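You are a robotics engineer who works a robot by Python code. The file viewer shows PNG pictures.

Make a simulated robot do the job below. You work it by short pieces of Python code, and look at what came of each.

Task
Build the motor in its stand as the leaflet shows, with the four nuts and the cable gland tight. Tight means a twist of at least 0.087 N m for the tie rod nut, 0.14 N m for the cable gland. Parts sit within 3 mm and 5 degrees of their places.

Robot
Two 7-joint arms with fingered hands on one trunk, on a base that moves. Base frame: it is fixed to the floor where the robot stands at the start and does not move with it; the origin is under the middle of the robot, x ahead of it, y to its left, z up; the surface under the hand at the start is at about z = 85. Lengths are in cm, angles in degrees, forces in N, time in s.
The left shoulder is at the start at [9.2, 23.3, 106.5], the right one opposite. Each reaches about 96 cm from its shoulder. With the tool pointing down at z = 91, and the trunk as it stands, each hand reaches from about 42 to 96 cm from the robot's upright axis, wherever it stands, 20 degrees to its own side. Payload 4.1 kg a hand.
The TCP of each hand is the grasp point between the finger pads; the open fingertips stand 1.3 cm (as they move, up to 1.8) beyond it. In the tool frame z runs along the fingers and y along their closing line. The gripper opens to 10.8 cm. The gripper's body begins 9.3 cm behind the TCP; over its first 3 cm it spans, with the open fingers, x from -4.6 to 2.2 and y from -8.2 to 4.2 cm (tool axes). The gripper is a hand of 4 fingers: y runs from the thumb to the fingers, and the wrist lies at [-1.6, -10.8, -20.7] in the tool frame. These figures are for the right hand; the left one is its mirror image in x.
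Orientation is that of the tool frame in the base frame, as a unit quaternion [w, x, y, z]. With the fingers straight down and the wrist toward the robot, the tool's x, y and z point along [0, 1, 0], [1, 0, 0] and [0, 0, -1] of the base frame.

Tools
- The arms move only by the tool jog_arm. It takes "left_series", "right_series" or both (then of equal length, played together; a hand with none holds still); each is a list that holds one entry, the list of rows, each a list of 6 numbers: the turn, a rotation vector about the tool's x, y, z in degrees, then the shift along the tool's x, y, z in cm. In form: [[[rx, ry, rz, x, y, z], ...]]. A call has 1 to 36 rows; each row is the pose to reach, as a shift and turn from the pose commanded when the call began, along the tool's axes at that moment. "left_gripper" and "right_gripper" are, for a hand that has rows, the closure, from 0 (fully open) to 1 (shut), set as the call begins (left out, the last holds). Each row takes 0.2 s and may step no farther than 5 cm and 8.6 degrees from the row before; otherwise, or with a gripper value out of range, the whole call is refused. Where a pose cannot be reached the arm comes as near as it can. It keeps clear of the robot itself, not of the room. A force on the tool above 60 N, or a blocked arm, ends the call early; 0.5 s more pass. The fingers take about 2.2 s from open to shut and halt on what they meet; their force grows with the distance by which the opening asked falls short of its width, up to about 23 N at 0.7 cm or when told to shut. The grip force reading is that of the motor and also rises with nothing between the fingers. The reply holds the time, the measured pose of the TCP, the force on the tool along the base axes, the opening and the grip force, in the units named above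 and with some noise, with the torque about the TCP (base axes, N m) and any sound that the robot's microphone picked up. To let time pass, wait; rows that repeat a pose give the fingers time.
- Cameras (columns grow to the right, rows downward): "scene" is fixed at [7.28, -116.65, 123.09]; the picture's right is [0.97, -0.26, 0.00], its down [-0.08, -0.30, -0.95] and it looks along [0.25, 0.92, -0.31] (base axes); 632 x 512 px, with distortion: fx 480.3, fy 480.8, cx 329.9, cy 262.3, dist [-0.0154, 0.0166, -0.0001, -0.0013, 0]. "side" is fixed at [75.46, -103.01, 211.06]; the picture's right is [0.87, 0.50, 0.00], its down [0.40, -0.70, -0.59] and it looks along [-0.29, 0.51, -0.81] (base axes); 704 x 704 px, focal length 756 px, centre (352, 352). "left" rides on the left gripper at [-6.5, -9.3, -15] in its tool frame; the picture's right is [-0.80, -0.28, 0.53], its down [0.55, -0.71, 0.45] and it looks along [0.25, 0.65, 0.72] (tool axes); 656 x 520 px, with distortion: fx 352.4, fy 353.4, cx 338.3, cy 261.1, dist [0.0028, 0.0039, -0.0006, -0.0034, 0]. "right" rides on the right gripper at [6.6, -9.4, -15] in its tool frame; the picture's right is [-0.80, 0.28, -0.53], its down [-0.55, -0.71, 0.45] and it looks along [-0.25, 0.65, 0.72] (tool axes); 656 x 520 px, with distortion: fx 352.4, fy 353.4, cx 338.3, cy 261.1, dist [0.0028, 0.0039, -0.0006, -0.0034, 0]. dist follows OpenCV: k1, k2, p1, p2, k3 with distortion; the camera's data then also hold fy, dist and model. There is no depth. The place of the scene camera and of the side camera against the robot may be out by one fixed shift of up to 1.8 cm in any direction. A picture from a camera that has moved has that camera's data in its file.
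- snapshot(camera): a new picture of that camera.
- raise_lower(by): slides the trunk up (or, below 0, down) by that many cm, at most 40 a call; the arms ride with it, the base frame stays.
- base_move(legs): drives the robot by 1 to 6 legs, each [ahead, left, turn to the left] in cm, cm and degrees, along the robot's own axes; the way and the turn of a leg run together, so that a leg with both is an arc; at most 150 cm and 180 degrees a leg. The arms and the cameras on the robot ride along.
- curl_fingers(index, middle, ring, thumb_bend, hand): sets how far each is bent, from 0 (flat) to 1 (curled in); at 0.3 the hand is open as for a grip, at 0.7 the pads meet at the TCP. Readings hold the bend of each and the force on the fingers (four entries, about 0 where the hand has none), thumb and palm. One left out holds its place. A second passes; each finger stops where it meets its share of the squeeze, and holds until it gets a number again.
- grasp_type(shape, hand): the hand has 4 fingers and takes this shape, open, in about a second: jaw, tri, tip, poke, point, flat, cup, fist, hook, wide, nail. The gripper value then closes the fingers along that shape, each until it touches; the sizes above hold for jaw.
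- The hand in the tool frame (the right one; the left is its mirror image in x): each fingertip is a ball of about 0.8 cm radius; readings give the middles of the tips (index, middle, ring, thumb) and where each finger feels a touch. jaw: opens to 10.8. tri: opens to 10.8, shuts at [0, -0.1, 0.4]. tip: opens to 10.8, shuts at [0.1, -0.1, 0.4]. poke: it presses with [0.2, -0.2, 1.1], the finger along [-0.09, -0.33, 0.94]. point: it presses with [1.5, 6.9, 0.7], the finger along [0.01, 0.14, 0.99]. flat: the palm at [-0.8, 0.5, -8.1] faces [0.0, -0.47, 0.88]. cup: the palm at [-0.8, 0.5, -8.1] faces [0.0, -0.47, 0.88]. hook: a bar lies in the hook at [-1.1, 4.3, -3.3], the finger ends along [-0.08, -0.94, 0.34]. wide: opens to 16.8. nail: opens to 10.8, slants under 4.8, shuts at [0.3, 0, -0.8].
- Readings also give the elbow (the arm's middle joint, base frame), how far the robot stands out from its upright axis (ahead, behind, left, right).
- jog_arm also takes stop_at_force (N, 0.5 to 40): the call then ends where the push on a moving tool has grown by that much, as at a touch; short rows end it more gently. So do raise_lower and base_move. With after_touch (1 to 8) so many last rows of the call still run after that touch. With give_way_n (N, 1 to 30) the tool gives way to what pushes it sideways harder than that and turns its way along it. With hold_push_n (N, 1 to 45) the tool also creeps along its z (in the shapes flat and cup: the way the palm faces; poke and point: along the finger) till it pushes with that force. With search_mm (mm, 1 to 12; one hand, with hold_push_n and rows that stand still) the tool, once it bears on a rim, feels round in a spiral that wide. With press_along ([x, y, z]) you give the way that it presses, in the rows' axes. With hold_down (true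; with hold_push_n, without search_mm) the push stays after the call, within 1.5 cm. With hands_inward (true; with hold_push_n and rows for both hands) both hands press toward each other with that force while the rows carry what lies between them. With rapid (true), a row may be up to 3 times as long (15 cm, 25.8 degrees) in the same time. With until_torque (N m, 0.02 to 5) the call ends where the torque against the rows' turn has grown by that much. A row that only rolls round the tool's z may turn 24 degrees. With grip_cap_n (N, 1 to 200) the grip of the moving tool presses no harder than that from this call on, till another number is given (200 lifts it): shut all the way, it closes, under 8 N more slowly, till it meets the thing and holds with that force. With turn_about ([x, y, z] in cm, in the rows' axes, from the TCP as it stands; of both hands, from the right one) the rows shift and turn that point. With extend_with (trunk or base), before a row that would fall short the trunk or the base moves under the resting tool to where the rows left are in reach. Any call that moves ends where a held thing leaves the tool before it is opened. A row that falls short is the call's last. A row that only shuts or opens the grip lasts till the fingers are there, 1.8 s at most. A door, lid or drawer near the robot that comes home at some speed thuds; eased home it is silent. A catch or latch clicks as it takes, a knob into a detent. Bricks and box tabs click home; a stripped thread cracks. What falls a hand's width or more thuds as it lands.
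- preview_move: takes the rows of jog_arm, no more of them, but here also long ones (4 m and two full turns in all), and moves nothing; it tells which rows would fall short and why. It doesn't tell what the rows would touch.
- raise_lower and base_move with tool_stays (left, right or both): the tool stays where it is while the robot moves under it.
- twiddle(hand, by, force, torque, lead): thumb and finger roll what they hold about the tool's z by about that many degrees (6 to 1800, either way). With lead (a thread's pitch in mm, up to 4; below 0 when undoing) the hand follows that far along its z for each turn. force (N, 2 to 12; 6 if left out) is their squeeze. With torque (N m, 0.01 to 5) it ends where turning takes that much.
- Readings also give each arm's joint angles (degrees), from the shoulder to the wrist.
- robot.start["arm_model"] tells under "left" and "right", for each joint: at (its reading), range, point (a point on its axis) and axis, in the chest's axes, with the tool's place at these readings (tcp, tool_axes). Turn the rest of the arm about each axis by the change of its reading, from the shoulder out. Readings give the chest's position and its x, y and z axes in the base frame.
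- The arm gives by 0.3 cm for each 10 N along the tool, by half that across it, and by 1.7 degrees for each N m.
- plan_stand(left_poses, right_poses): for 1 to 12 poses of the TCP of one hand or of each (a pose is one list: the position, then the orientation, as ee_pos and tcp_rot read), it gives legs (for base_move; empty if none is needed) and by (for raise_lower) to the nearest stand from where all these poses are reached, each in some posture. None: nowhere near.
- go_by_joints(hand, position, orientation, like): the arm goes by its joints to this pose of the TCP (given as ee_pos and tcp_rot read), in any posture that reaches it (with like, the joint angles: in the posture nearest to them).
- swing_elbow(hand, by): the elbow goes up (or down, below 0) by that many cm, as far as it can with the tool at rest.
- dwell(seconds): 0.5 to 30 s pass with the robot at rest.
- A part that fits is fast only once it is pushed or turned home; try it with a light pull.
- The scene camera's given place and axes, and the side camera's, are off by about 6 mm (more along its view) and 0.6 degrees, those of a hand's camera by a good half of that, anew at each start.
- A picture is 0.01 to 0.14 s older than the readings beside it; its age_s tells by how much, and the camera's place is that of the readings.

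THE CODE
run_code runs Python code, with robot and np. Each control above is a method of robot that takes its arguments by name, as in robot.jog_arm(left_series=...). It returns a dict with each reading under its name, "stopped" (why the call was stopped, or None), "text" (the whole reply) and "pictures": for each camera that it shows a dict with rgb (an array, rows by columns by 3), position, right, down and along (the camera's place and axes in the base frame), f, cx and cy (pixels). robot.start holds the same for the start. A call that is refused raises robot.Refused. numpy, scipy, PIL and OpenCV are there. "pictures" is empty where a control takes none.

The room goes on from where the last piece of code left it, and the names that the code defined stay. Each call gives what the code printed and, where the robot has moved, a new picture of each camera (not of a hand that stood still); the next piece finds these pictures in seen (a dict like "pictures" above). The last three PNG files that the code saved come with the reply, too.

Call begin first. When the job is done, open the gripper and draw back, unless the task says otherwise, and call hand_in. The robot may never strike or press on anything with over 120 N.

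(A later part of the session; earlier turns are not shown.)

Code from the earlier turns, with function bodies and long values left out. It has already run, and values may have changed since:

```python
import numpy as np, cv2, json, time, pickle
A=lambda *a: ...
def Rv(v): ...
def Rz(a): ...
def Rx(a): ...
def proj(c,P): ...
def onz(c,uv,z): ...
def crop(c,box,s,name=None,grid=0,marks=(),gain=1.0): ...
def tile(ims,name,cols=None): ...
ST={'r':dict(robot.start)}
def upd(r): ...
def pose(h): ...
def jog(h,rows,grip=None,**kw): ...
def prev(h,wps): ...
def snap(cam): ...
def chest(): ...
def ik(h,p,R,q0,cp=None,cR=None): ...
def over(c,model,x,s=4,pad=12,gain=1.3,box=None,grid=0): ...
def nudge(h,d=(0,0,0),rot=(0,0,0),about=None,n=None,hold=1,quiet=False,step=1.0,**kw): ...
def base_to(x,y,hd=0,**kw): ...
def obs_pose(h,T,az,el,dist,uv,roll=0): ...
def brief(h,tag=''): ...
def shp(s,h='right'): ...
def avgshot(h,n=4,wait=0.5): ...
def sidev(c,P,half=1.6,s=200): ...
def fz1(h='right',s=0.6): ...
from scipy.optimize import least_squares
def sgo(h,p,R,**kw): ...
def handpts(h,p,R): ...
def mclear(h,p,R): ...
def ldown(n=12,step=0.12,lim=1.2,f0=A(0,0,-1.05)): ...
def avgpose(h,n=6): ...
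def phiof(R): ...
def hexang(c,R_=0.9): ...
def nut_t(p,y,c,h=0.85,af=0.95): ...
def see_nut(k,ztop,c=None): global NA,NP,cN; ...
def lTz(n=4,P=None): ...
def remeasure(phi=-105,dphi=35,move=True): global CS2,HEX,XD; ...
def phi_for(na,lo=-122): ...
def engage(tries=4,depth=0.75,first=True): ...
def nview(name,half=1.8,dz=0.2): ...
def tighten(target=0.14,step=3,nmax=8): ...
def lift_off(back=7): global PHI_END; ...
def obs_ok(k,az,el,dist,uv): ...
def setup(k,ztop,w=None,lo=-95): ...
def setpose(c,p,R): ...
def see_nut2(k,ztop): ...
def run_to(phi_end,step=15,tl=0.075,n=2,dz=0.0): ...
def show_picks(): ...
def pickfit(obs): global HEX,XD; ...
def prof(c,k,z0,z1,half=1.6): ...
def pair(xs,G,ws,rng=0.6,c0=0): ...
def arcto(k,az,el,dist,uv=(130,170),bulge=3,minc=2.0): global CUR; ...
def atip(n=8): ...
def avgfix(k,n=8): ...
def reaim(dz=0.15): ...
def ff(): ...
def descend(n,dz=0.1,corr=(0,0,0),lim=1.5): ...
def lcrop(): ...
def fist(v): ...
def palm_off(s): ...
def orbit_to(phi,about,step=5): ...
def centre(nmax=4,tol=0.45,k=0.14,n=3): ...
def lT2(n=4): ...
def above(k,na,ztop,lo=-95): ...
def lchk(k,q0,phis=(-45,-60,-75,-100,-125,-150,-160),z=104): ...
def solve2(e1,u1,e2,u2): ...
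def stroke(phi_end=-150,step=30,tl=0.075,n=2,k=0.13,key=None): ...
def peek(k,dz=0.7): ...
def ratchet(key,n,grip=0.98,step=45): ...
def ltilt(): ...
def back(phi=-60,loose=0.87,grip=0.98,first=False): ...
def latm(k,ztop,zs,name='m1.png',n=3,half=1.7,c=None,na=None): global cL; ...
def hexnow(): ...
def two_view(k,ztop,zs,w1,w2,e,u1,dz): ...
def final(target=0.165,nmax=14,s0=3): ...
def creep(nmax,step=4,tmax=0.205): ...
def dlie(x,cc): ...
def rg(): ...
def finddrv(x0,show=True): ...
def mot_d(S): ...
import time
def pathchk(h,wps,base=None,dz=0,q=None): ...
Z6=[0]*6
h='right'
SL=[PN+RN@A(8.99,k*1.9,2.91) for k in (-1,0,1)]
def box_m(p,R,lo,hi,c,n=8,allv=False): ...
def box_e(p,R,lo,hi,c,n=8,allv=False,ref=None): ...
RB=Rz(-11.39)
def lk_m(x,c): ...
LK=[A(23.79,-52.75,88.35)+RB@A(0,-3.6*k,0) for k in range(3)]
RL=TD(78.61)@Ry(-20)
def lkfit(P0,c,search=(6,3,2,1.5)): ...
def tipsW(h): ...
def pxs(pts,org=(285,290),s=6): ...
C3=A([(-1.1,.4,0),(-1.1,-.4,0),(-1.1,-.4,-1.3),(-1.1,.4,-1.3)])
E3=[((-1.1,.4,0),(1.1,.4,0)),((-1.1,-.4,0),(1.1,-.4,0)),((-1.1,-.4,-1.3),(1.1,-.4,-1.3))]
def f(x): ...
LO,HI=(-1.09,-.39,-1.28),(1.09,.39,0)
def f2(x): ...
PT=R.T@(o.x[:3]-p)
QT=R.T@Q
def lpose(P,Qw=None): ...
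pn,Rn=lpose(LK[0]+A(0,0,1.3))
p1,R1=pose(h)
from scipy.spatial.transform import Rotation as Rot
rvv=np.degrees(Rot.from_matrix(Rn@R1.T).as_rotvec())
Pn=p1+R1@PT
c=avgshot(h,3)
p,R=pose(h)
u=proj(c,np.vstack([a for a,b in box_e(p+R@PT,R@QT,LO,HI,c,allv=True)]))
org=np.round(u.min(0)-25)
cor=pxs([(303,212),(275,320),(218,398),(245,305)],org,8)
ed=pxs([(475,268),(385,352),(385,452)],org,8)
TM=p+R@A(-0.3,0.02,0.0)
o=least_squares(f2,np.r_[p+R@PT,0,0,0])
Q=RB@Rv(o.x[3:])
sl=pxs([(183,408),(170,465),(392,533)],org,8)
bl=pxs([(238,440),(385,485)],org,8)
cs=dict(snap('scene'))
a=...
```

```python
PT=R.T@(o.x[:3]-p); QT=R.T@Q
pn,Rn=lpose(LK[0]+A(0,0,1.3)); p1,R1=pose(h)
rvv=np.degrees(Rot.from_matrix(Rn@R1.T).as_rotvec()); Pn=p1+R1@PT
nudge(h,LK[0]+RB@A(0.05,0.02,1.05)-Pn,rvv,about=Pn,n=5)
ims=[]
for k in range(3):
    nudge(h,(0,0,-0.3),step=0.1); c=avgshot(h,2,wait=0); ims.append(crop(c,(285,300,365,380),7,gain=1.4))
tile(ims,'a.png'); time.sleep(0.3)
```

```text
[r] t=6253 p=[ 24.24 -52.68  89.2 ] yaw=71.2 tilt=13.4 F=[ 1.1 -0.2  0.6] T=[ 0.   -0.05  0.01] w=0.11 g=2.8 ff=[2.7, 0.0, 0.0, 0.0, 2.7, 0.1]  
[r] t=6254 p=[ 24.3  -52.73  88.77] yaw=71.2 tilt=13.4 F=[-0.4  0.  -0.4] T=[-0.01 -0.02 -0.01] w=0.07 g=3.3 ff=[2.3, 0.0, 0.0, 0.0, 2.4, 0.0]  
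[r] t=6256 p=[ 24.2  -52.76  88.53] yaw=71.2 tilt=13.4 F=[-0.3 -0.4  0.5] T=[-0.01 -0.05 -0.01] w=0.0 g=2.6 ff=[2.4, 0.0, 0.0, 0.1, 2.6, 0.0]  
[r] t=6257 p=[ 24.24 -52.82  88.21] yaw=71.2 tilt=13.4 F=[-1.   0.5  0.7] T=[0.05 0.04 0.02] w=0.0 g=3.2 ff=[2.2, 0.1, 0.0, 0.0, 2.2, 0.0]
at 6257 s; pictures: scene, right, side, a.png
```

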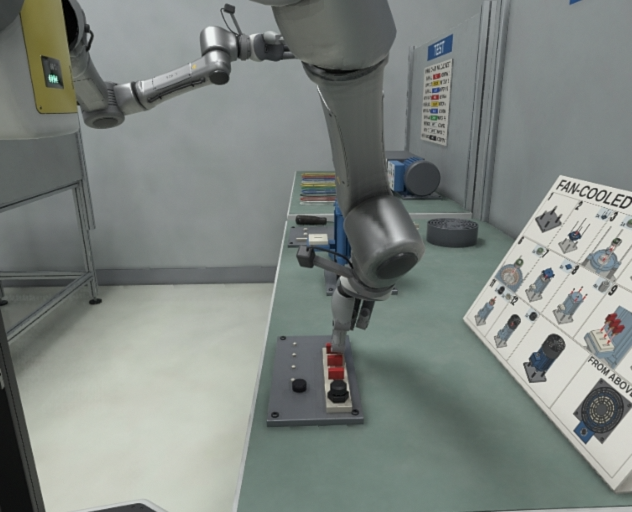

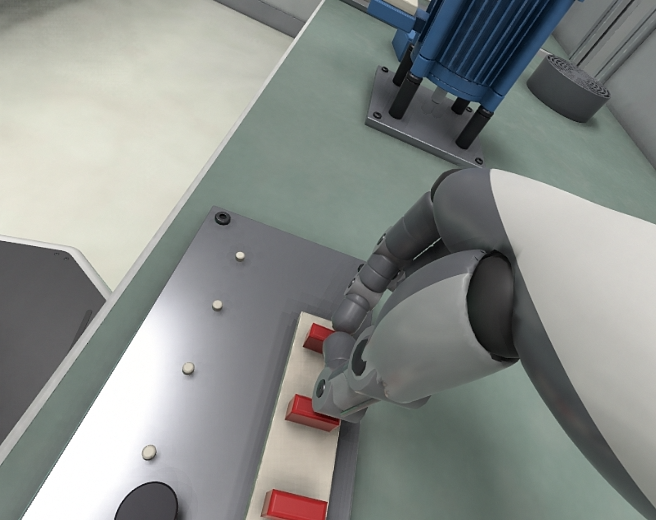

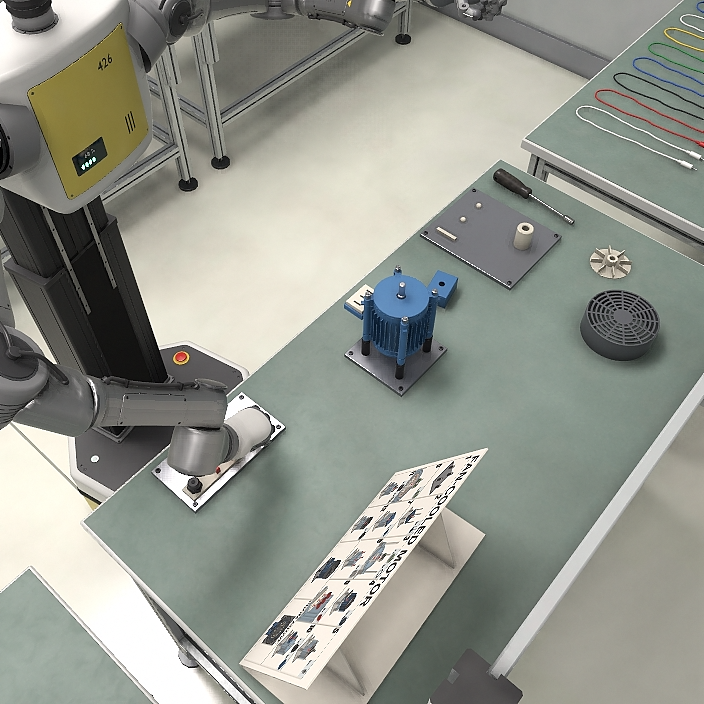

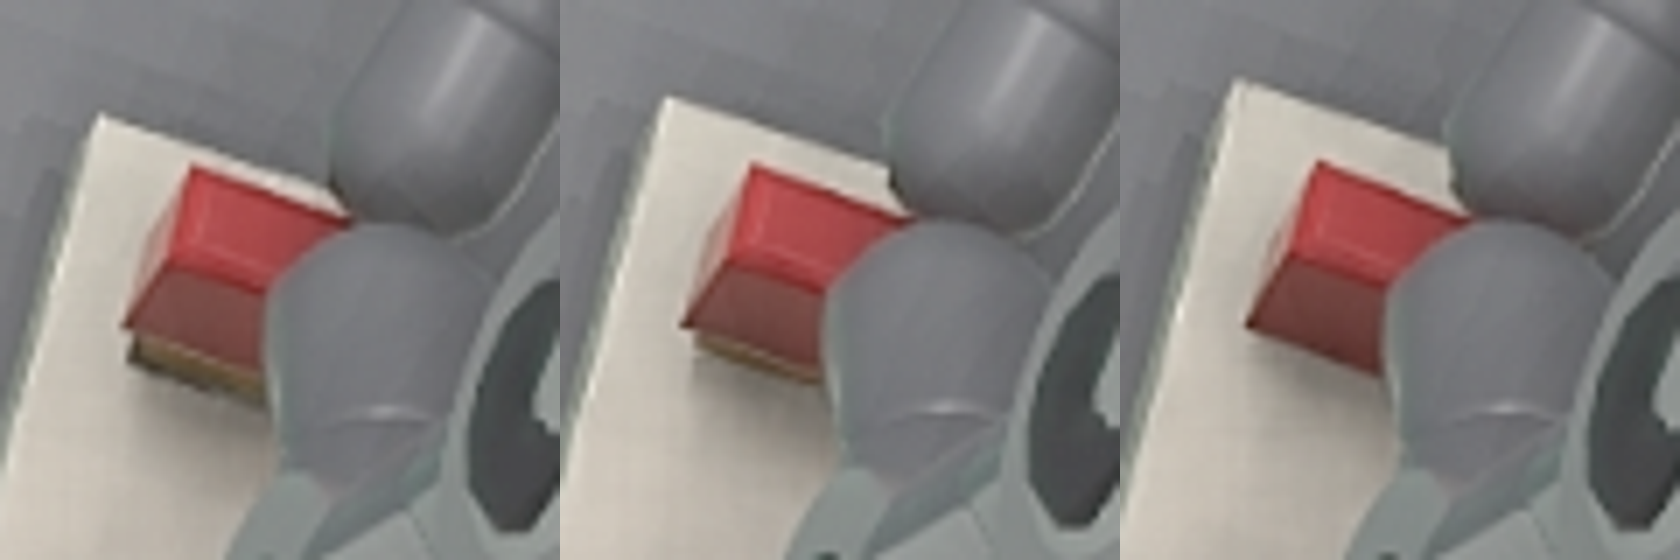

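```python
jog(h,[Z6]*4,grip=0.84); brief(h)
nudge(h,(0,0,6),step=1.0)
shp('tip'); jog(h,[Z6]*6,grip=0.83); print(ST['r']['right_fingertips'],ST['r']['right_gripper_width'])
MT=A(0.04,-0.06,0.37)
sgo(h,LK[0]+A(0,0,2.2)-RL@MT,RL,step=1.0,astep=5)
c=avgshot(h,3); x,inf=lkfit(LK[0],c); print(x,inf,LK[0])
```

```text
[r] t=6259 p=[ 24.24 -52.83  88.21] yaw=71.2 tilt=13.4 F=[ 0.1 -0.7  0.1] T=[-0.01 -0.01  0.03] w=1.68 g=0.0 ff=[0.0, 0.2, 0.0, 0.0, 0.0, 0.1]  
[r] t=6260 p=[ 24.18 -52.86  94.2 ] yaw=71.2 tilt=13.4 F=[-0.4 -0.6 -0.3] T=[ 0.   -0.01  0.02] w=1.68 g=0.1 ff=[0.0, 0.0, 0.0, 0.0, 0.1, 0.1]  
[[0.02, 1.62, 0.45], [-0.89, -0.37, -5.11], [-2.69, -0.84, -6.0], [-0.14, -1.74, 0.28]] 1.75
[r] t=6267 p=[ 23.77 -52.78  91.  ] yaw=78.6 tilt=20.1 F=[0.2 1.2 0. ] T=[ 0.03  0.01 -0.01] w=1.75 g=0.0 ff=[0.0, 0.0, 0.0, 0.0, 0.0, 0.0]  
[ 23.83 -52.82  88.38] used 48/48 med 0.23px in 0.83 [ 23.75 -52.77  88.34]
at 6267 s; pictures: scene, right, side
```

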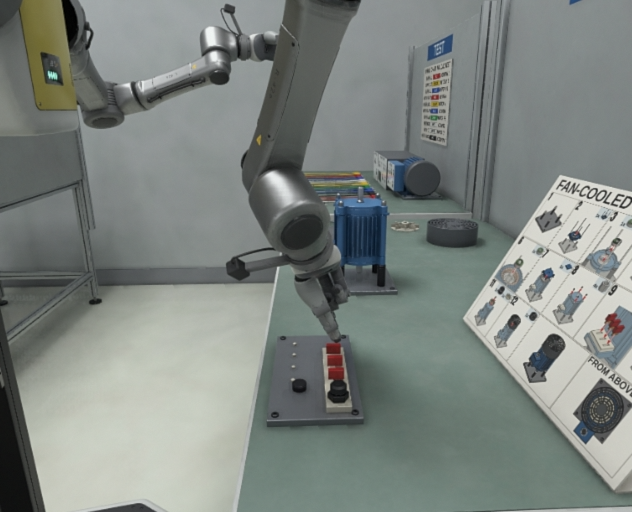

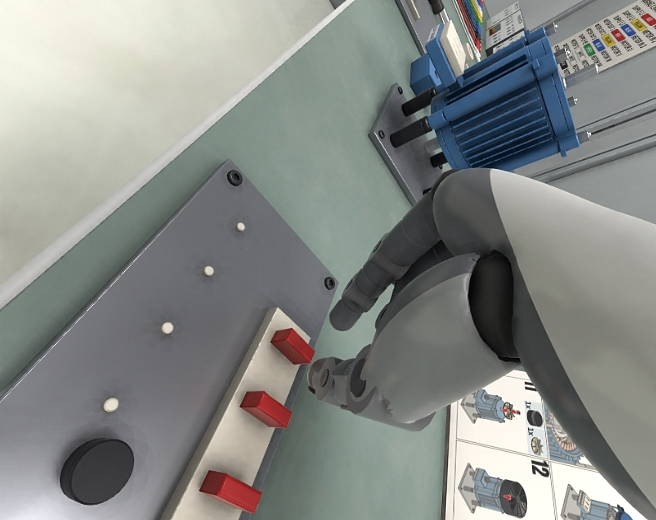

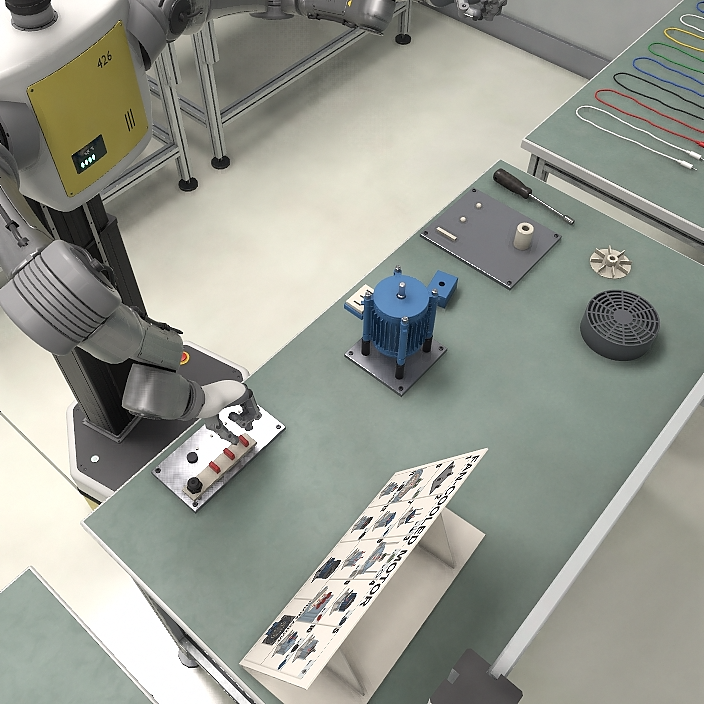

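```python
RL2=RL@Rx(-4)@Rz(-3); LK[0]=A(23.79,-52.79,88.35)
def pick_tip(P,R,d=0.3,cap=4):
    sgo(h,P+A(0,0,1.5)-R@MT,R,step=0.6,quiet=True)
    sgo(h,P+A(0,0,-d)-R@MT,R,step=0.4,quiet=True); print((tipsW(h)[[0,3]]-P)@RB)
    jog(h,[Z6]*8,grip=1.0,grip_cap_n=cap); brief(h); print((tipsW(h)[[0,3]]-P)@RB,ST['r'].get('right_touch'))
    p,R_=pose(h); return R_.T@(P-p),R_.T@RB
PT,QT=pick_tip(LK[0],RL2)
ims=[]
for k in range(3):
    nudge(h,(0,0,0.5),step=0.17); c=avgshot(h,2,wait=0.5 if k<2 else 2); p,R=pose(h)
    ims.append(over(c,lambda x,c:box_e(c['tp']+c['tR']@PT,c['tR']@QT,LO,HI,c,allv=True),0,7,gain=1.5,pad=20))
print(ST['r'].get('right_touch'))
tile(ims,'a.png'); time.sleep(0.3)
```

```text
[[-0.14  1.66 -0.21]
 [ 0.18 -1.69 -0.16]]
[r] t=6271 p=[ 23.62 -52.73  88.53] yaw=82.6 tilt=20.6 F=[0.3 0.3 0.1] T=[-0.01 -0.01 -0.01] w=0.27 g=4.0 ff=[4.3, 0.0, 0.1, 0.0, 4.3, 0.0]  
[[-0.08  1.06 -0.19]
 [-0.06 -0.98 -0.31]] [[0.1, 0.56, 0.41], None, None, [0.03, -0.34, 0.36]]
[r] t=6272 p=[ 23.68 -52.7   89.1 ] yaw=82.6 tilt=20.6 F=[ 0.5 -0.9 -0.3] T=[-0.01  0.01 -0.03] w=0.27 g=3.8 ff=[4.4, 0.0, 0.0, 0.0, 4.3, 0.1]  
[r] t=6274 p=[ 23.6  -52.71  89.47] yaw=82.6 tilt=20.6 F=[ 1.   0.3 -0.2] T=[ 0.   -0.01  0.  ] w=0.27 g=3.8 ff=[4.3, 0.0, 0.0, 0.0, 4.3, 0.1]  
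[r] t=6275 p=[ 23.67 -52.73  90.  ] yaw=82.6 tilt=20.6 F=[ 0.  -0.6  0.1] T=[ 0.02  0.   -0.01] w=0.27 g=3.8 ff=[4.2, 0.0, 0.1, 0.0, 4.3, 0.1]  
[[0.08, 0.48, 0.41], None, None, [-0.04, -0.34, 0.42]]
at 6277 s; pictures: scene, right, side, a.png
```

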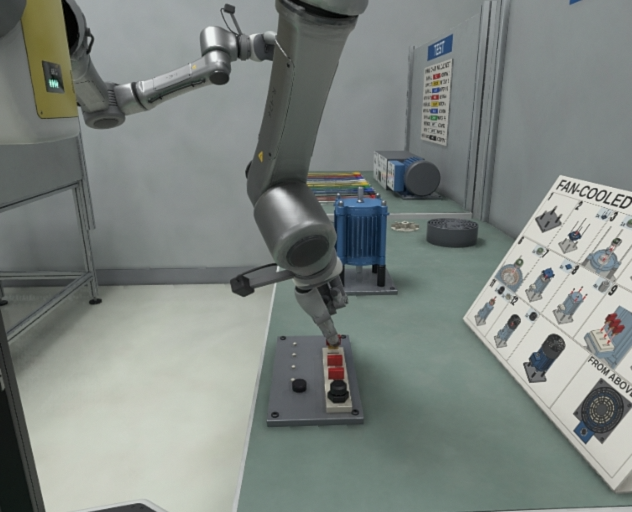

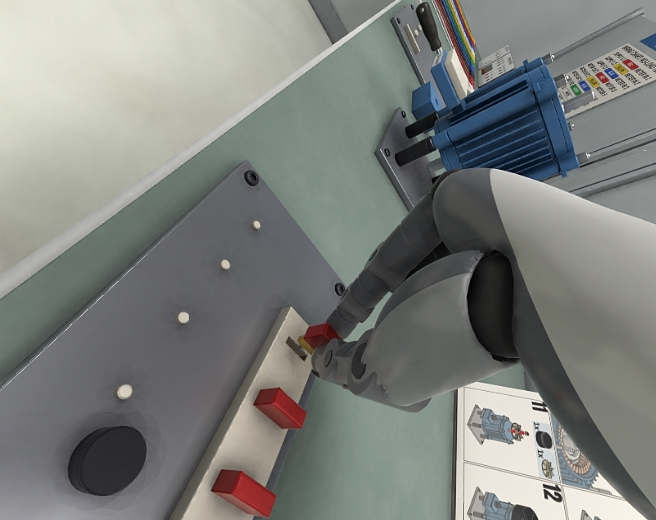

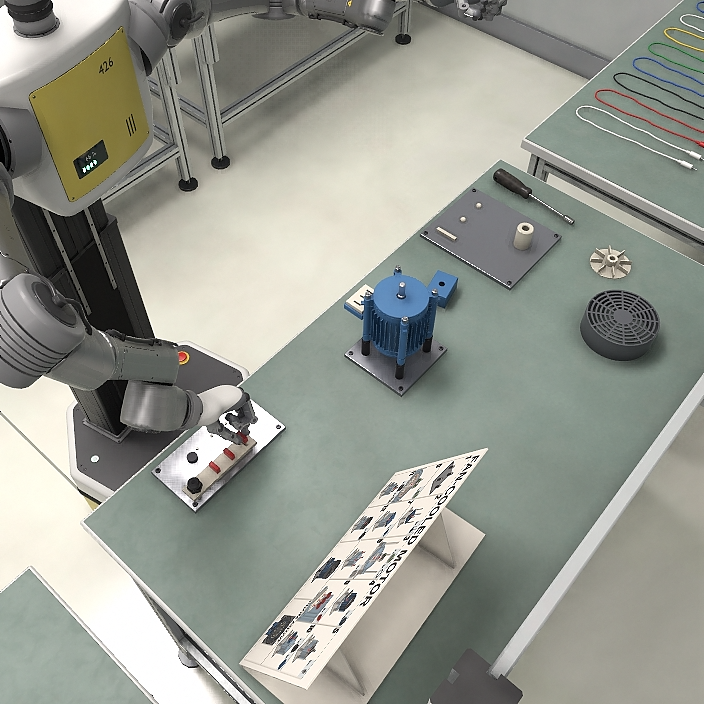

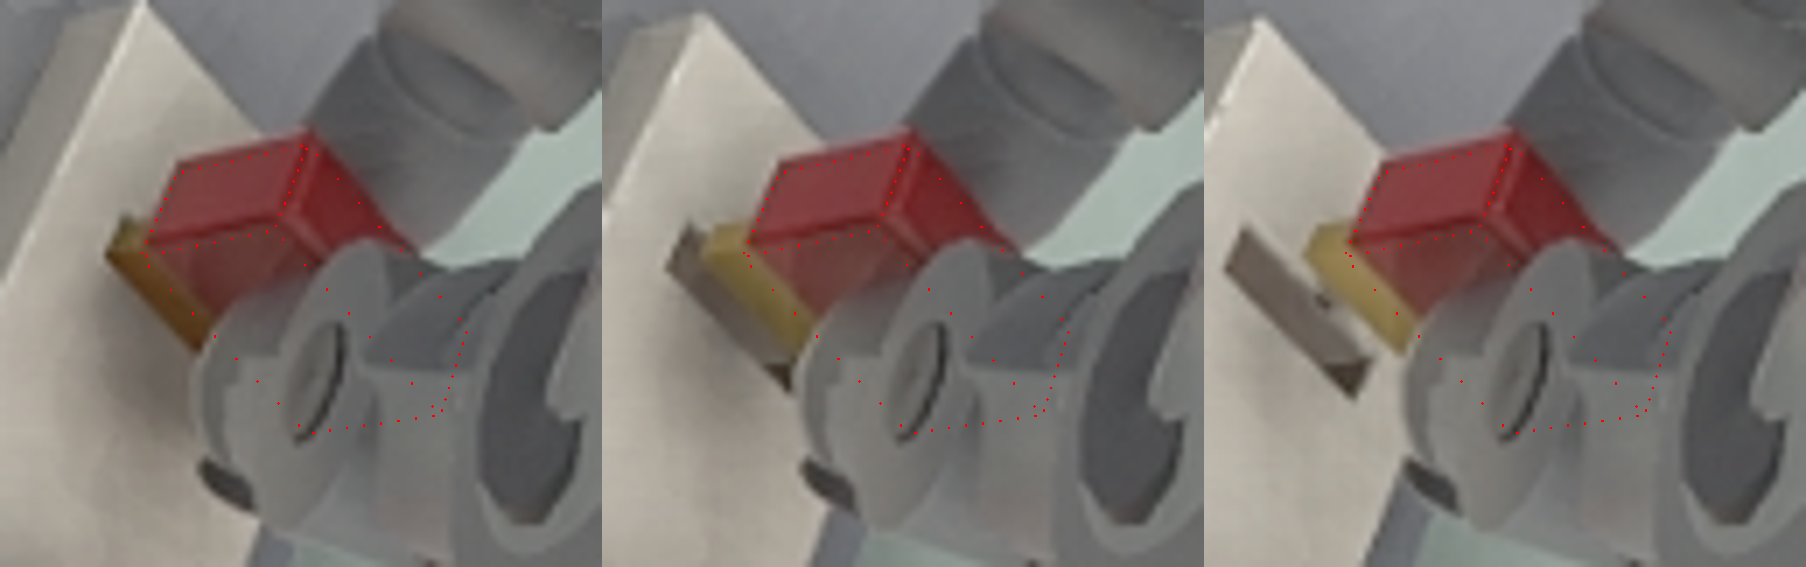

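```python
def lgo(P,Qw=None,**kw):
    pn,Rn=lpose(P,Qw); return sgo(h,pn,Rn,**kw)
lgo(A(23.8,-52,94),step=1.2,quiet=True); lgo(A(24,-35,100.5),step=2,quiet=True); lgo(SL[0]+A(-3,0.5,4.5),step=2)
print(ST['r']['right_joint angles'],ST['r']['left_joint angles'],chest()[0])
for az,el,dist,uv in ((168.6,20,18,(480,260)),(168.6,25,18,(500,300)),(168.6,25,17,(520,260)),(110,20,18,(500,260))):
    p,R=obs_pose('left',SL[1]+A(0,0,0.5),az,el,dist,uv); P=handpts('left',p,R); q,e=ik('left',p,R,A(ST['r']['left_joint angles']))
    print(p.round(1),mclear('left',p,R),'d to board',np.linalg.norm(P-SL[0],axis=1).min().round(1),q.round(),round(e,1),prev('left',[(p,R)])[:150].replace('\n',' '))
```

```text
right hand would fall short: row 2 (row 2: the arm would meet the robot's body; short by 9.8 cm and 0.0 degrees; another posture of the arm reaches the last pose; with extend_with the robot looks for a place from which the rows are in reach)
right fingertips at the last pose, as now bent (base frame
Traceback (most recent call last):
  File "code696", line 3, in <module>
    lgo(A(23.8,-52,94),step=1.2,quiet=True); lgo(A(24,-35,100.5),step=2,quiet=True); lgo(SL[0]+A(-3,0.5,4.5),step=2)
                                                                                     ~~~^^^^^^^^^^^^^^^^^^^^^^^^^^^^
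  File "code696", line 2, in lgo
    pn,Rn=lpose(P,Qw); return sgo(h,pn,Rn,**kw)
                              ~~~^^^^^^^^^^^^^^
  File "code493", line 3, in sgo
    if 'every row is in reach' not in t: print(t[:300]); raise Short('preview')
                                                         ^^^^^^^^^^^^^^^^^^^^^^
Short: preview
at 6281 s; pictures: scene, right, side
```

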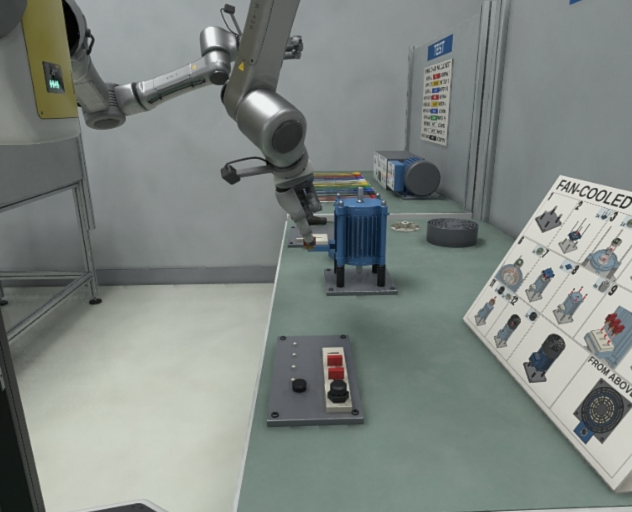

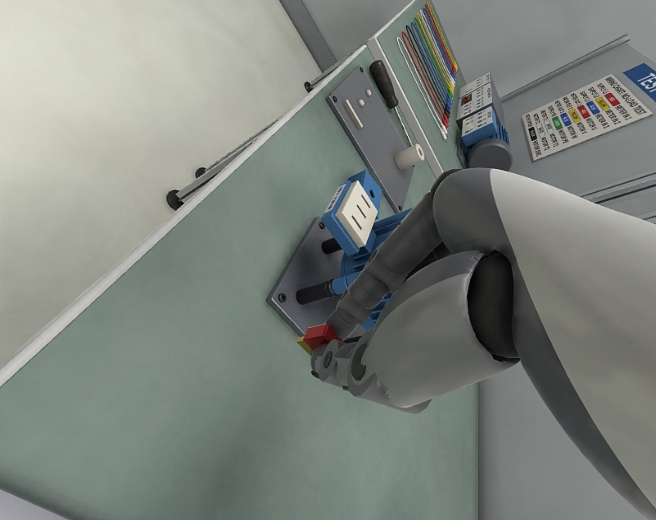

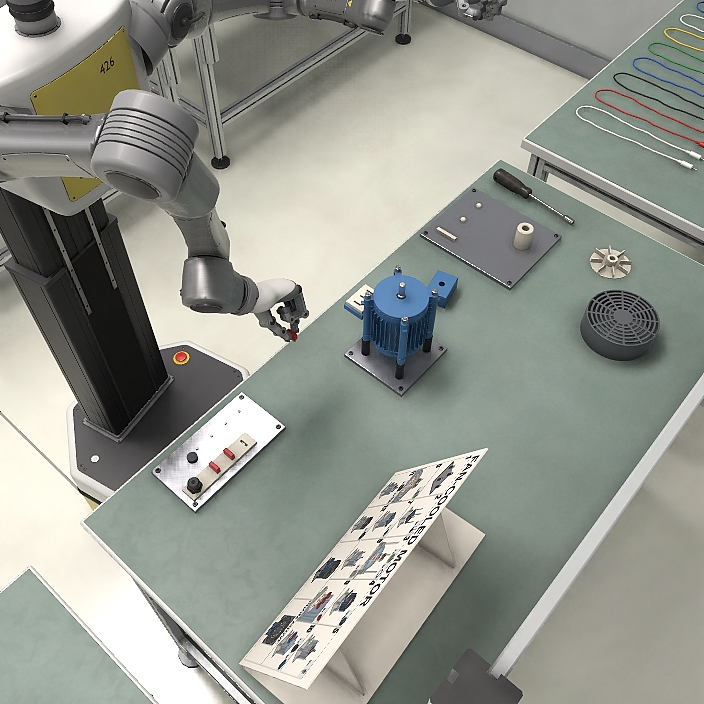

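```python
print(ST['r']['right_joint angles'],ST['r']['right_elbow'])
r=upd(robot.swing_elbow(hand='right',by=-15)); print(r['right_joint angles'],r['right_elbow'])
base_to(-28,-22,0,tool_stays='right'); brief(h); print(ST['r']['right_joint angles'])
lgo(SL[0]+A(-3,0.5,4.5),step=2)
print(ST['r']['right_joint angles'],ST['r']['left_joint angles'],chest()[0])
for az,el,dist,uv in ((168.6,20,18,(480,260)),(168.6,25,18,(500,300)),(168.6,25,17,(520,260)),(110,20,18,(500,260))):
    p,R=obs_pose('left',SL[1]+A(0,0,0.5),az,el,dist,uv); P=handpts('left',p,R); q,e=ik('left',p,R,A(ST['r']['left_joint angles']))
    print(p.round(1),mclear('left',p,R),'d to board',np.linalg.norm(P-SL[0],axis=1).min().round(1),q.round(),round(e,1),prev('left',[(p,R)])[:150].replace('\n',' '))
```

```text
[113.9, 24.3, -137.6, 127.6, 164.4, 40.2, -68.5] [18.88, -53.68, 153.22]
[114.0, 24.2, -137.5, 127.6, 164.5, 40.3, -68.6] [19.3, -53.56, 153.56]
base [-27.49, -22.01, 0.0] None 
[r] t=6285 p=[ 23.86 -35.06 100.74] yaw=82.8 tilt=20.4 F=[ 0.7 -0.3 -0.1] T=[ 0.02  0.02 -0.02] w=0.27 g=4.1 ff=[4.2, 0.0, 0.0, 0.1, 4.2, 0.0]  
[110.9, 39.6, -144.9, 129.7, 148.2, 34.2, -68.6]
[r] t=6288 p=[ 26.6  -15.18 100.25] yaw=82.8 tilt=20.3 F=[ 0.9 -0.6 -0.1] T=[-0.02 -0.01 -0.01] w=0.27 g=4.4 ff=[4.3, 0.0, 0.0, 0.0, 4.2, 0.1]  
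[120.0, 7.2, -138.4, 113.4, 163.7, 35.5, -50.5] [-6.0, 68.4, 15.0, 121.6, 18.4, -31.4, 142.9] [-27.27 -21.66 136.63]
[31.2 -9.5 96.4] (0.6, 93.5, 106.5) d to board 4.5 [ 13.  35. -56. 107. -48. -51.  87.] 0 every row is in reach left fingertips at the last pose, as now bent (base frame): [[28.7, -9.7, 97.0], [29.0, -8.1, 97.2], [28.7, -6.5, 97.4], [27.9, 
[32.  -9.9 98.3] (0.0, 95.4, 108.4) d to board 3.6 [ 15.  36. -56. 108. -47. -52.  87.] 0 every row is in reach left fingertips at the last pose, as now bent (base frame): [[29.5, -10.1, 98.8], [29.8, -8.5, 99.1], [29.6, -6.9, 99.2], [28.8,
[31.9 -8.2 96.8] (1.6, 93.9, 106.9) d to board 5.5 [ 17.  36. -59. 108. -43. -60.  88.] 0 every row is in reach left fingertips at the last pose, as now bent (base frame): [[29.5, -8.6, 97.4], [29.6, -7.0, 97.7], [29.3, -5.4, 97.9], [28.5, 
[ 37.9 -14.4  96.9] (0.0, 93.9, 106.9) d to board 5.7 [ 29.  36. -47.  74. -38.  30.  79.] 0 every row is in reach left fingertips at the last pose, as now bent (base frame): [[36.3, -12.5, 97.3], [37.8, -11.8, 97.6], [39.0, -10.7, 97.8], [36.
at 6288 s; pictures: scene, right, left, side
```

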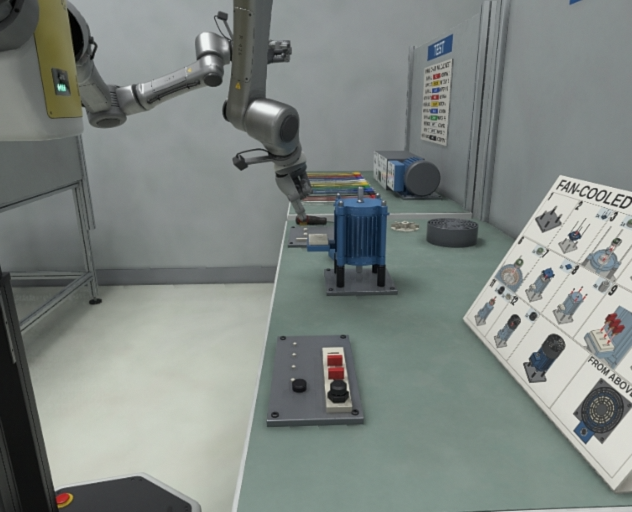

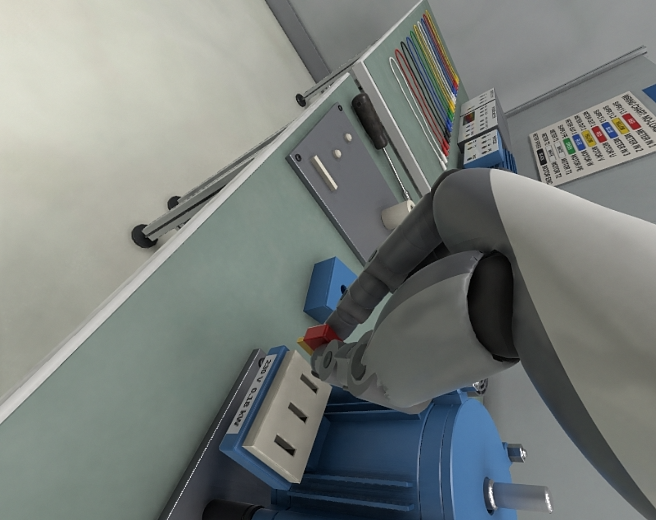

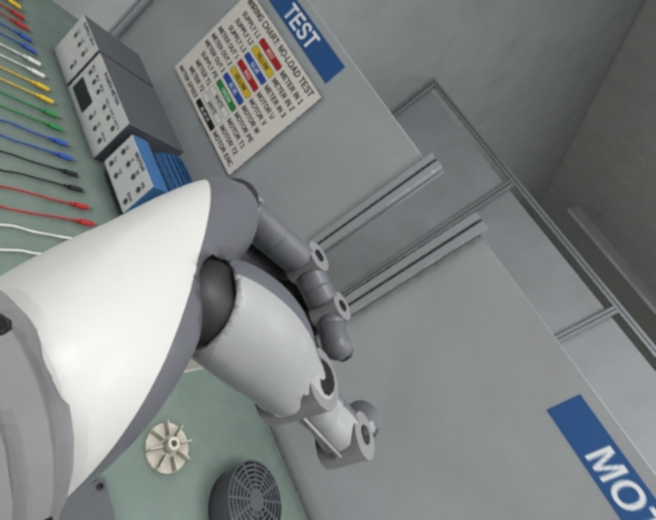

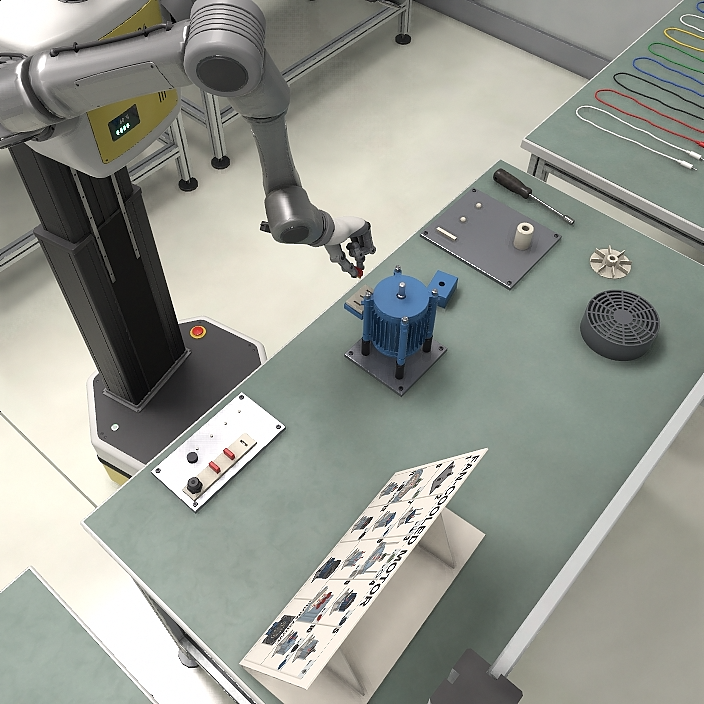

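```python
pL,RLf=obs_pose('left',SL[1]+A(0,0,0.5),168.6,18,21,(530,250)); P=handpts('left',pL,RLf); print(pL.round(1),mclear('left',pL,RLf),np.linalg.norm(P-SL[0],axis=1).min().round(1))
print(P.round(0).tolist()); print(handpts('right',*pose('right')).round(0).tolist())
p0,R0=pose('left'); print(p0)
print(prev('left',[(pL+A(-4,12,14),RLf),(pL+A(-4,6,2),RLf),(pL,RLf)])[:200])
```

```text
[27.9 -6.8 98.1] (4.8, 95.0, 108.0) 7.2
[[27.0, -2.0, 95.0], [31.0, -2.0, 99.0], [29.0, -2.0, 104.0], [25.0, -2.0, 108.0], [21.0, -2.0, 98.0], [16.0, -2.0, 103.0], [27.0, -9.0, 95.0], [31.0, -9.0, 99.0], [29.0, -9.0, 104.0], [25.0, -9.0, 108.0], [21.0, -9.0, 98.0], [16.0, -9.0, 103.0], [11.0, -13.0, 102.0], [6.0, -5.0, 105.0]]
[[31.0, -19.0, 101.0], [32.0, -13.0, 101.0], [31.0, -11.0, 106.0], [29.0, -11.0, 111.0], [29.0, -21.0, 106.0], [27.0, -21.0, 113.0], [24.0, -18.0, 98.0], [25.0, -12.0, 98.0], [24.0, -10.0, 103.0], [22.0, -10.0, 108.0], [22.0, -20.0, 104.0], [19.0, -20.0, 110.0], [14.0, -24.0, 112.0], [20.0, -26.0, 120.0]]
[ 33.41  29.29 139.25]
every row is in reach
left fingertips at the last pose, as now bent (base frame): [[25.5, -7.3, 98.4], [25.5, -5.7, 98.7], [25.1, -4.1, 98.8], [24.8, -6.3, 95.0]]
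at 6288 s; pictures: scene, side
```

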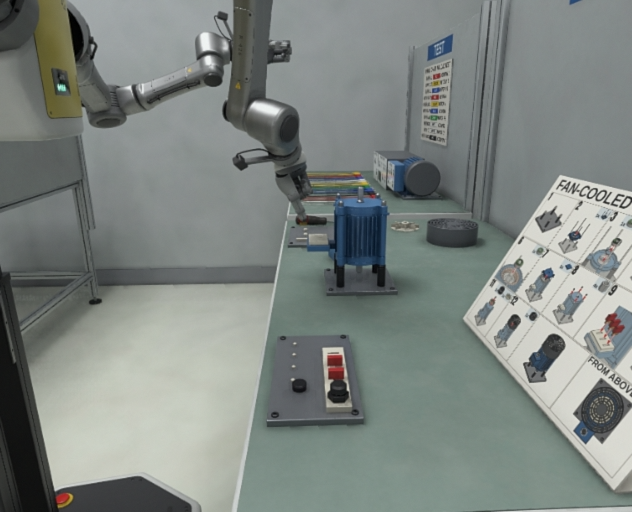

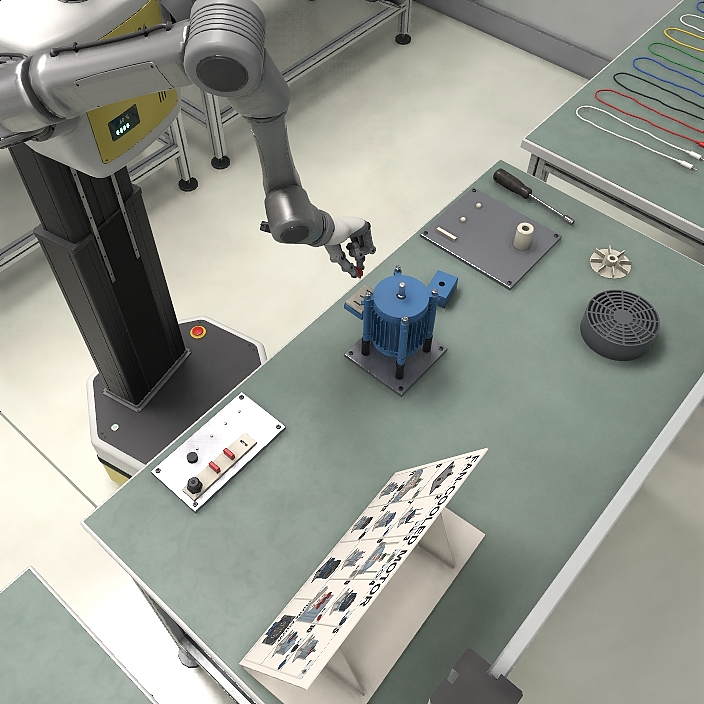

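```python
pL,RLf=obs_pose('left',SL[1]+A(0,0,0.5),168.6,18,23,(560,240)); P=handpts('left',pL,RLf); print(pL.round(1),P[:,1].max(),P[:12,1].min())
lgo(SL[0]+A(-0.8,0.2,3.4),step=0.6); print(fz1(h) if False else '')
sgo('left',pL+A(-4,14,14),RLf,step=3,astep=6,quiet=True); sgo('left',pL+A(-3,5,2),RLf,step=2,quiet=True); sgo('left',pL,RLf,step=1.5)
lgo(SL[0]+A(0,0,2.7),step=0.3)
cl=avgshot('left',3); cr=avgshot('right',3)
u=proj(cr,SL[0]); tile([sidev(cl,SL[0]+A(0,0,1.0),2.6,150),crop(cr,(u[0]-60,u[1]-60,u[0]+50,u[1]+80),5.5,gain=1.3)],'a.png'); time.sleep(0.3)
```

```text
[25.6 -5.2 98.9] 0.06972065475876565 -8.42179953400578
[r] t=6289 p=[ 28.83 -15.41  99.4 ] yaw=82.2 tilt=20.7 F=[ 0.3 -0.7 -0.8] T=[0.01 0.02 0.01] w=0.27 g=4.6 ff=[4.2, 0.0, 0.1, 0.0, 4.1, 0.0]  

[l] t=6297 p=[25.63 -5.23 98.92] yaw=3.3 tilt=45.3 F=[0.1 0.4 0.4] T=[0.03 0.01 0.01] w=2.12 g=0.0 ff=[0.0, 0.0, 0.0, 0.0, 0.0, 0.0]  
[r] t=6298 p=[ 29.63 -15.79  98.65] yaw=82.8 tilt=20.4 F=[-1.4 -0.2 -0.6] T=[ 0.02  0.01 -0.01] w=0.27 g=4.2 ff=[4.2, 0.0, 0.1, 0.0, 4.2, 0.0]
at 6299 s; pictures: scene, right, left, side, a.png
```

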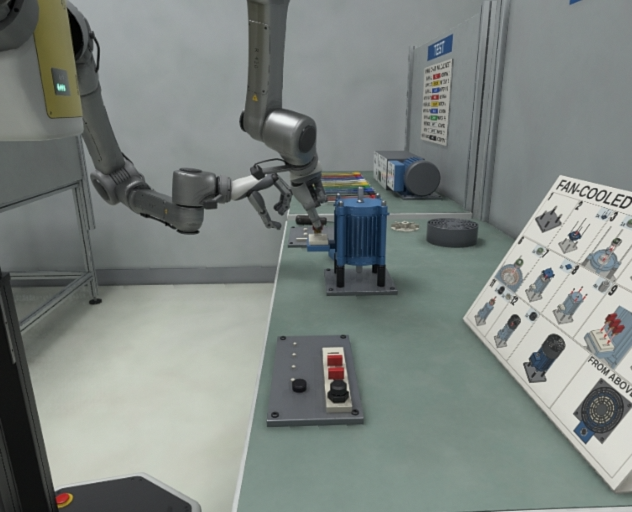

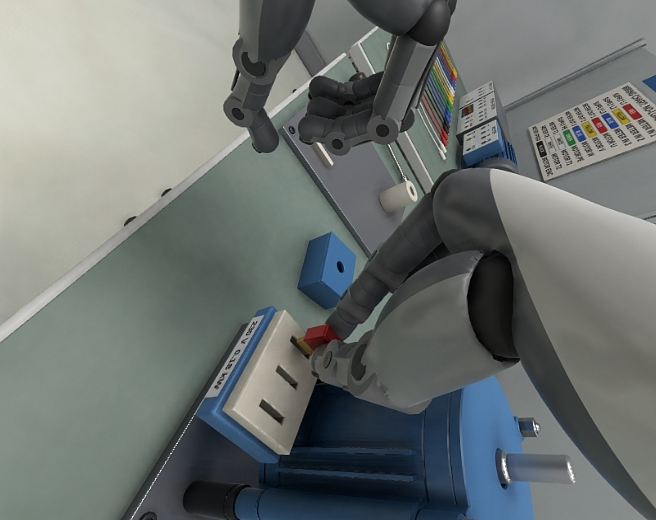

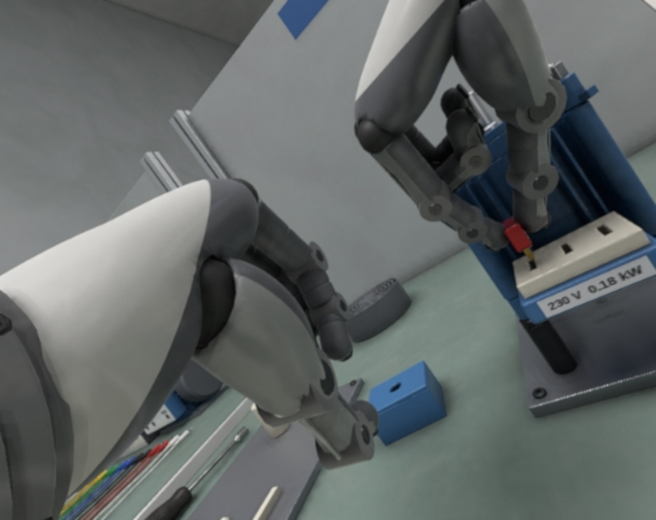

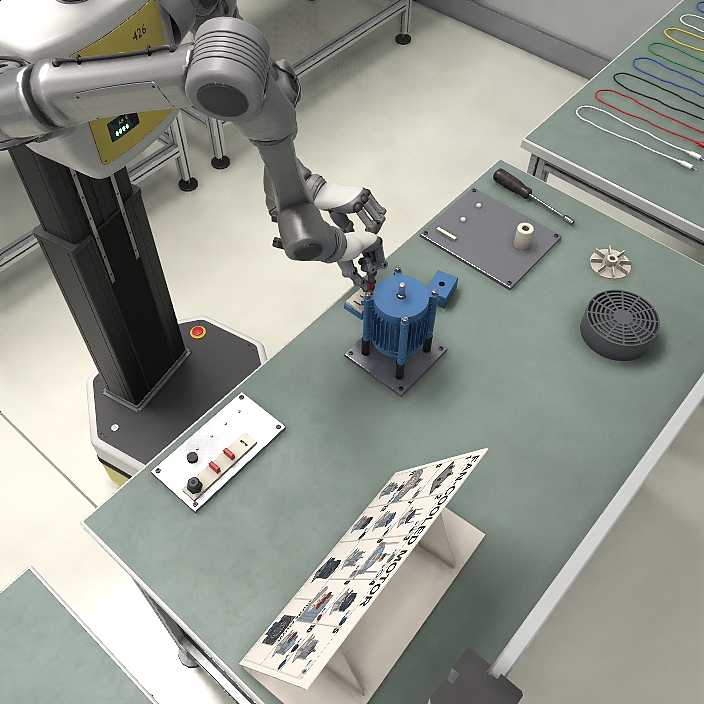

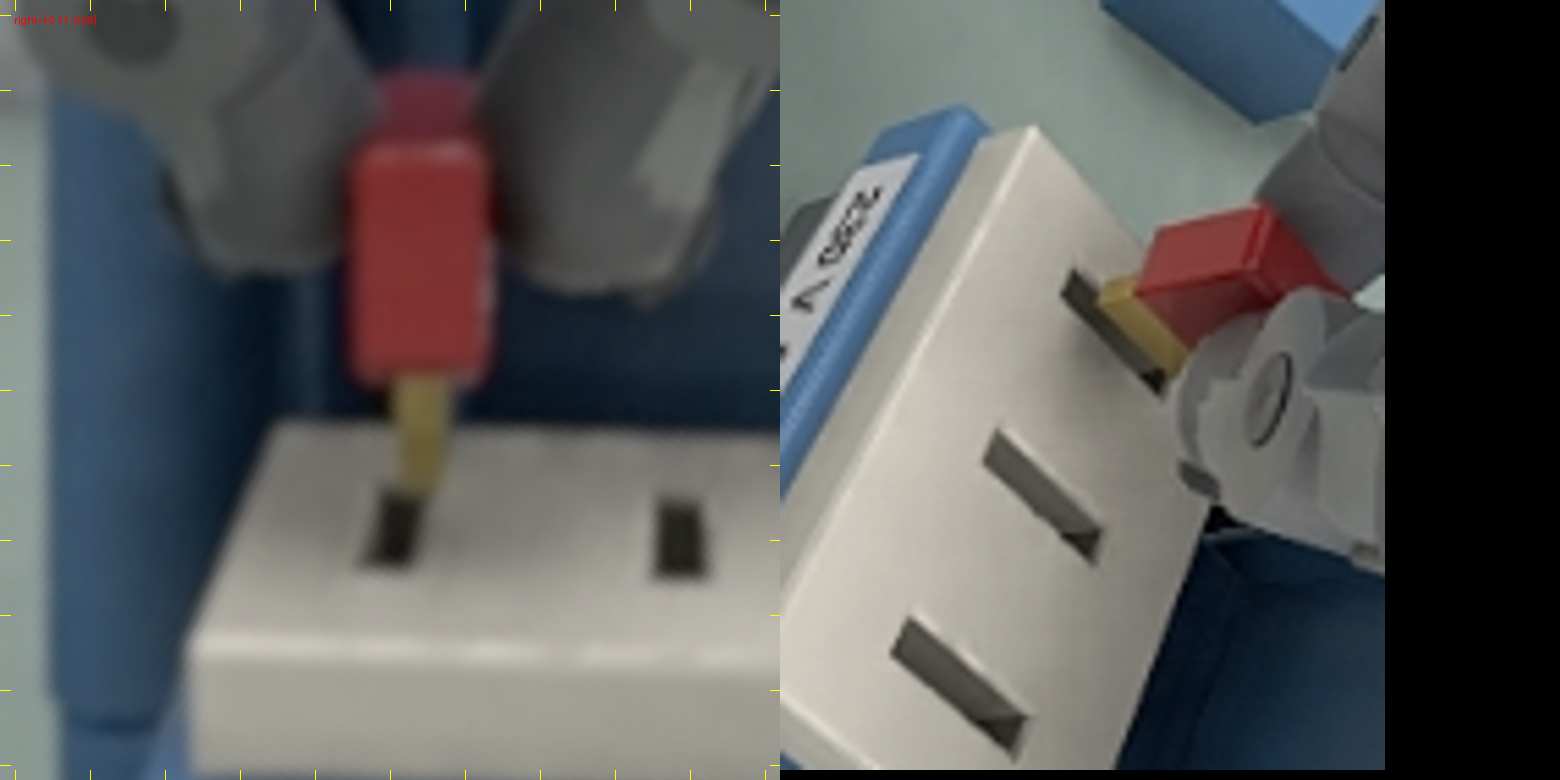

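```python
org=np.round(u-A(60,60))
def rel(c,a,za,b,zb): return ((onz(c,a,za)-onz(c,b,zb))@RB).round(2)
bl=pxs([(1100-780,302),(1108-780,283),(1178-780,375)],org,5.5); sl=pxs([(1062-780,293),(1073-780,268),(1158-780,394),(1168-780,372)],org,5.5)
print([((onz(cr,s,95.71)-SL[0])@RB).round(2) for s in sl]); print([((onz(cr,s,96.15)-SL[0])@RB).round(2) for s in bl])
```

```text
[array([-0.8 , -0.13,  0.  ]), array([-0.81,  0.18,  0.  ]), array([ 0.85, -0.15,  0.  ]), array([0.86, 0.13, 0.  ])]
[array([-0.65, -0.21,  0.44]), array([-0.66,  0.02,  0.44]), array([ 0.63, -0.14,  0.44])]
at 6299 s; pictures: none, as the robot has not moved
```

```python
def lnow():
    p,R=pose(h); return p+R@PT
def lmove(d,rot=(0,0,0),n=3,dz=-2.1,**kw):
    return nudge(h,RB@A(d),RB@A(rot),about=lnow()+A(0,0,dz),n=n,**kw)
def lview(k,zc=0.7,name='a.png'):
    global cl,cr,org
    cl=avgshot('left',3); cr=avgshot('right',2,wait=0); u=proj(cr,SL[k]); org=np.round(u-A(45,45))
    tile([sidev(cl,SL[k]+A(0,0,zc),1.9,200),crop(cr,(*org,*(org+A(90,95))),8,gain=1.3)],name); time.sleep(0.3)
lmove((-0.12,0.16,-0.25),(0,0,-3)); lview(0)
```

```text
[r] t=6300 p=[ 29.44 -15.59  98.37] yaw=79.7 tilt=20.3 F=[0.2 0.2 0.1] T=[-0.02 -0.01  0.01] w=0.27 g=4.2 ff=[4.1, 0.1, 0.1, 0.0, 4.2, 0.0]
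at 6300 s; pictures: scene, right, side, a.png
```

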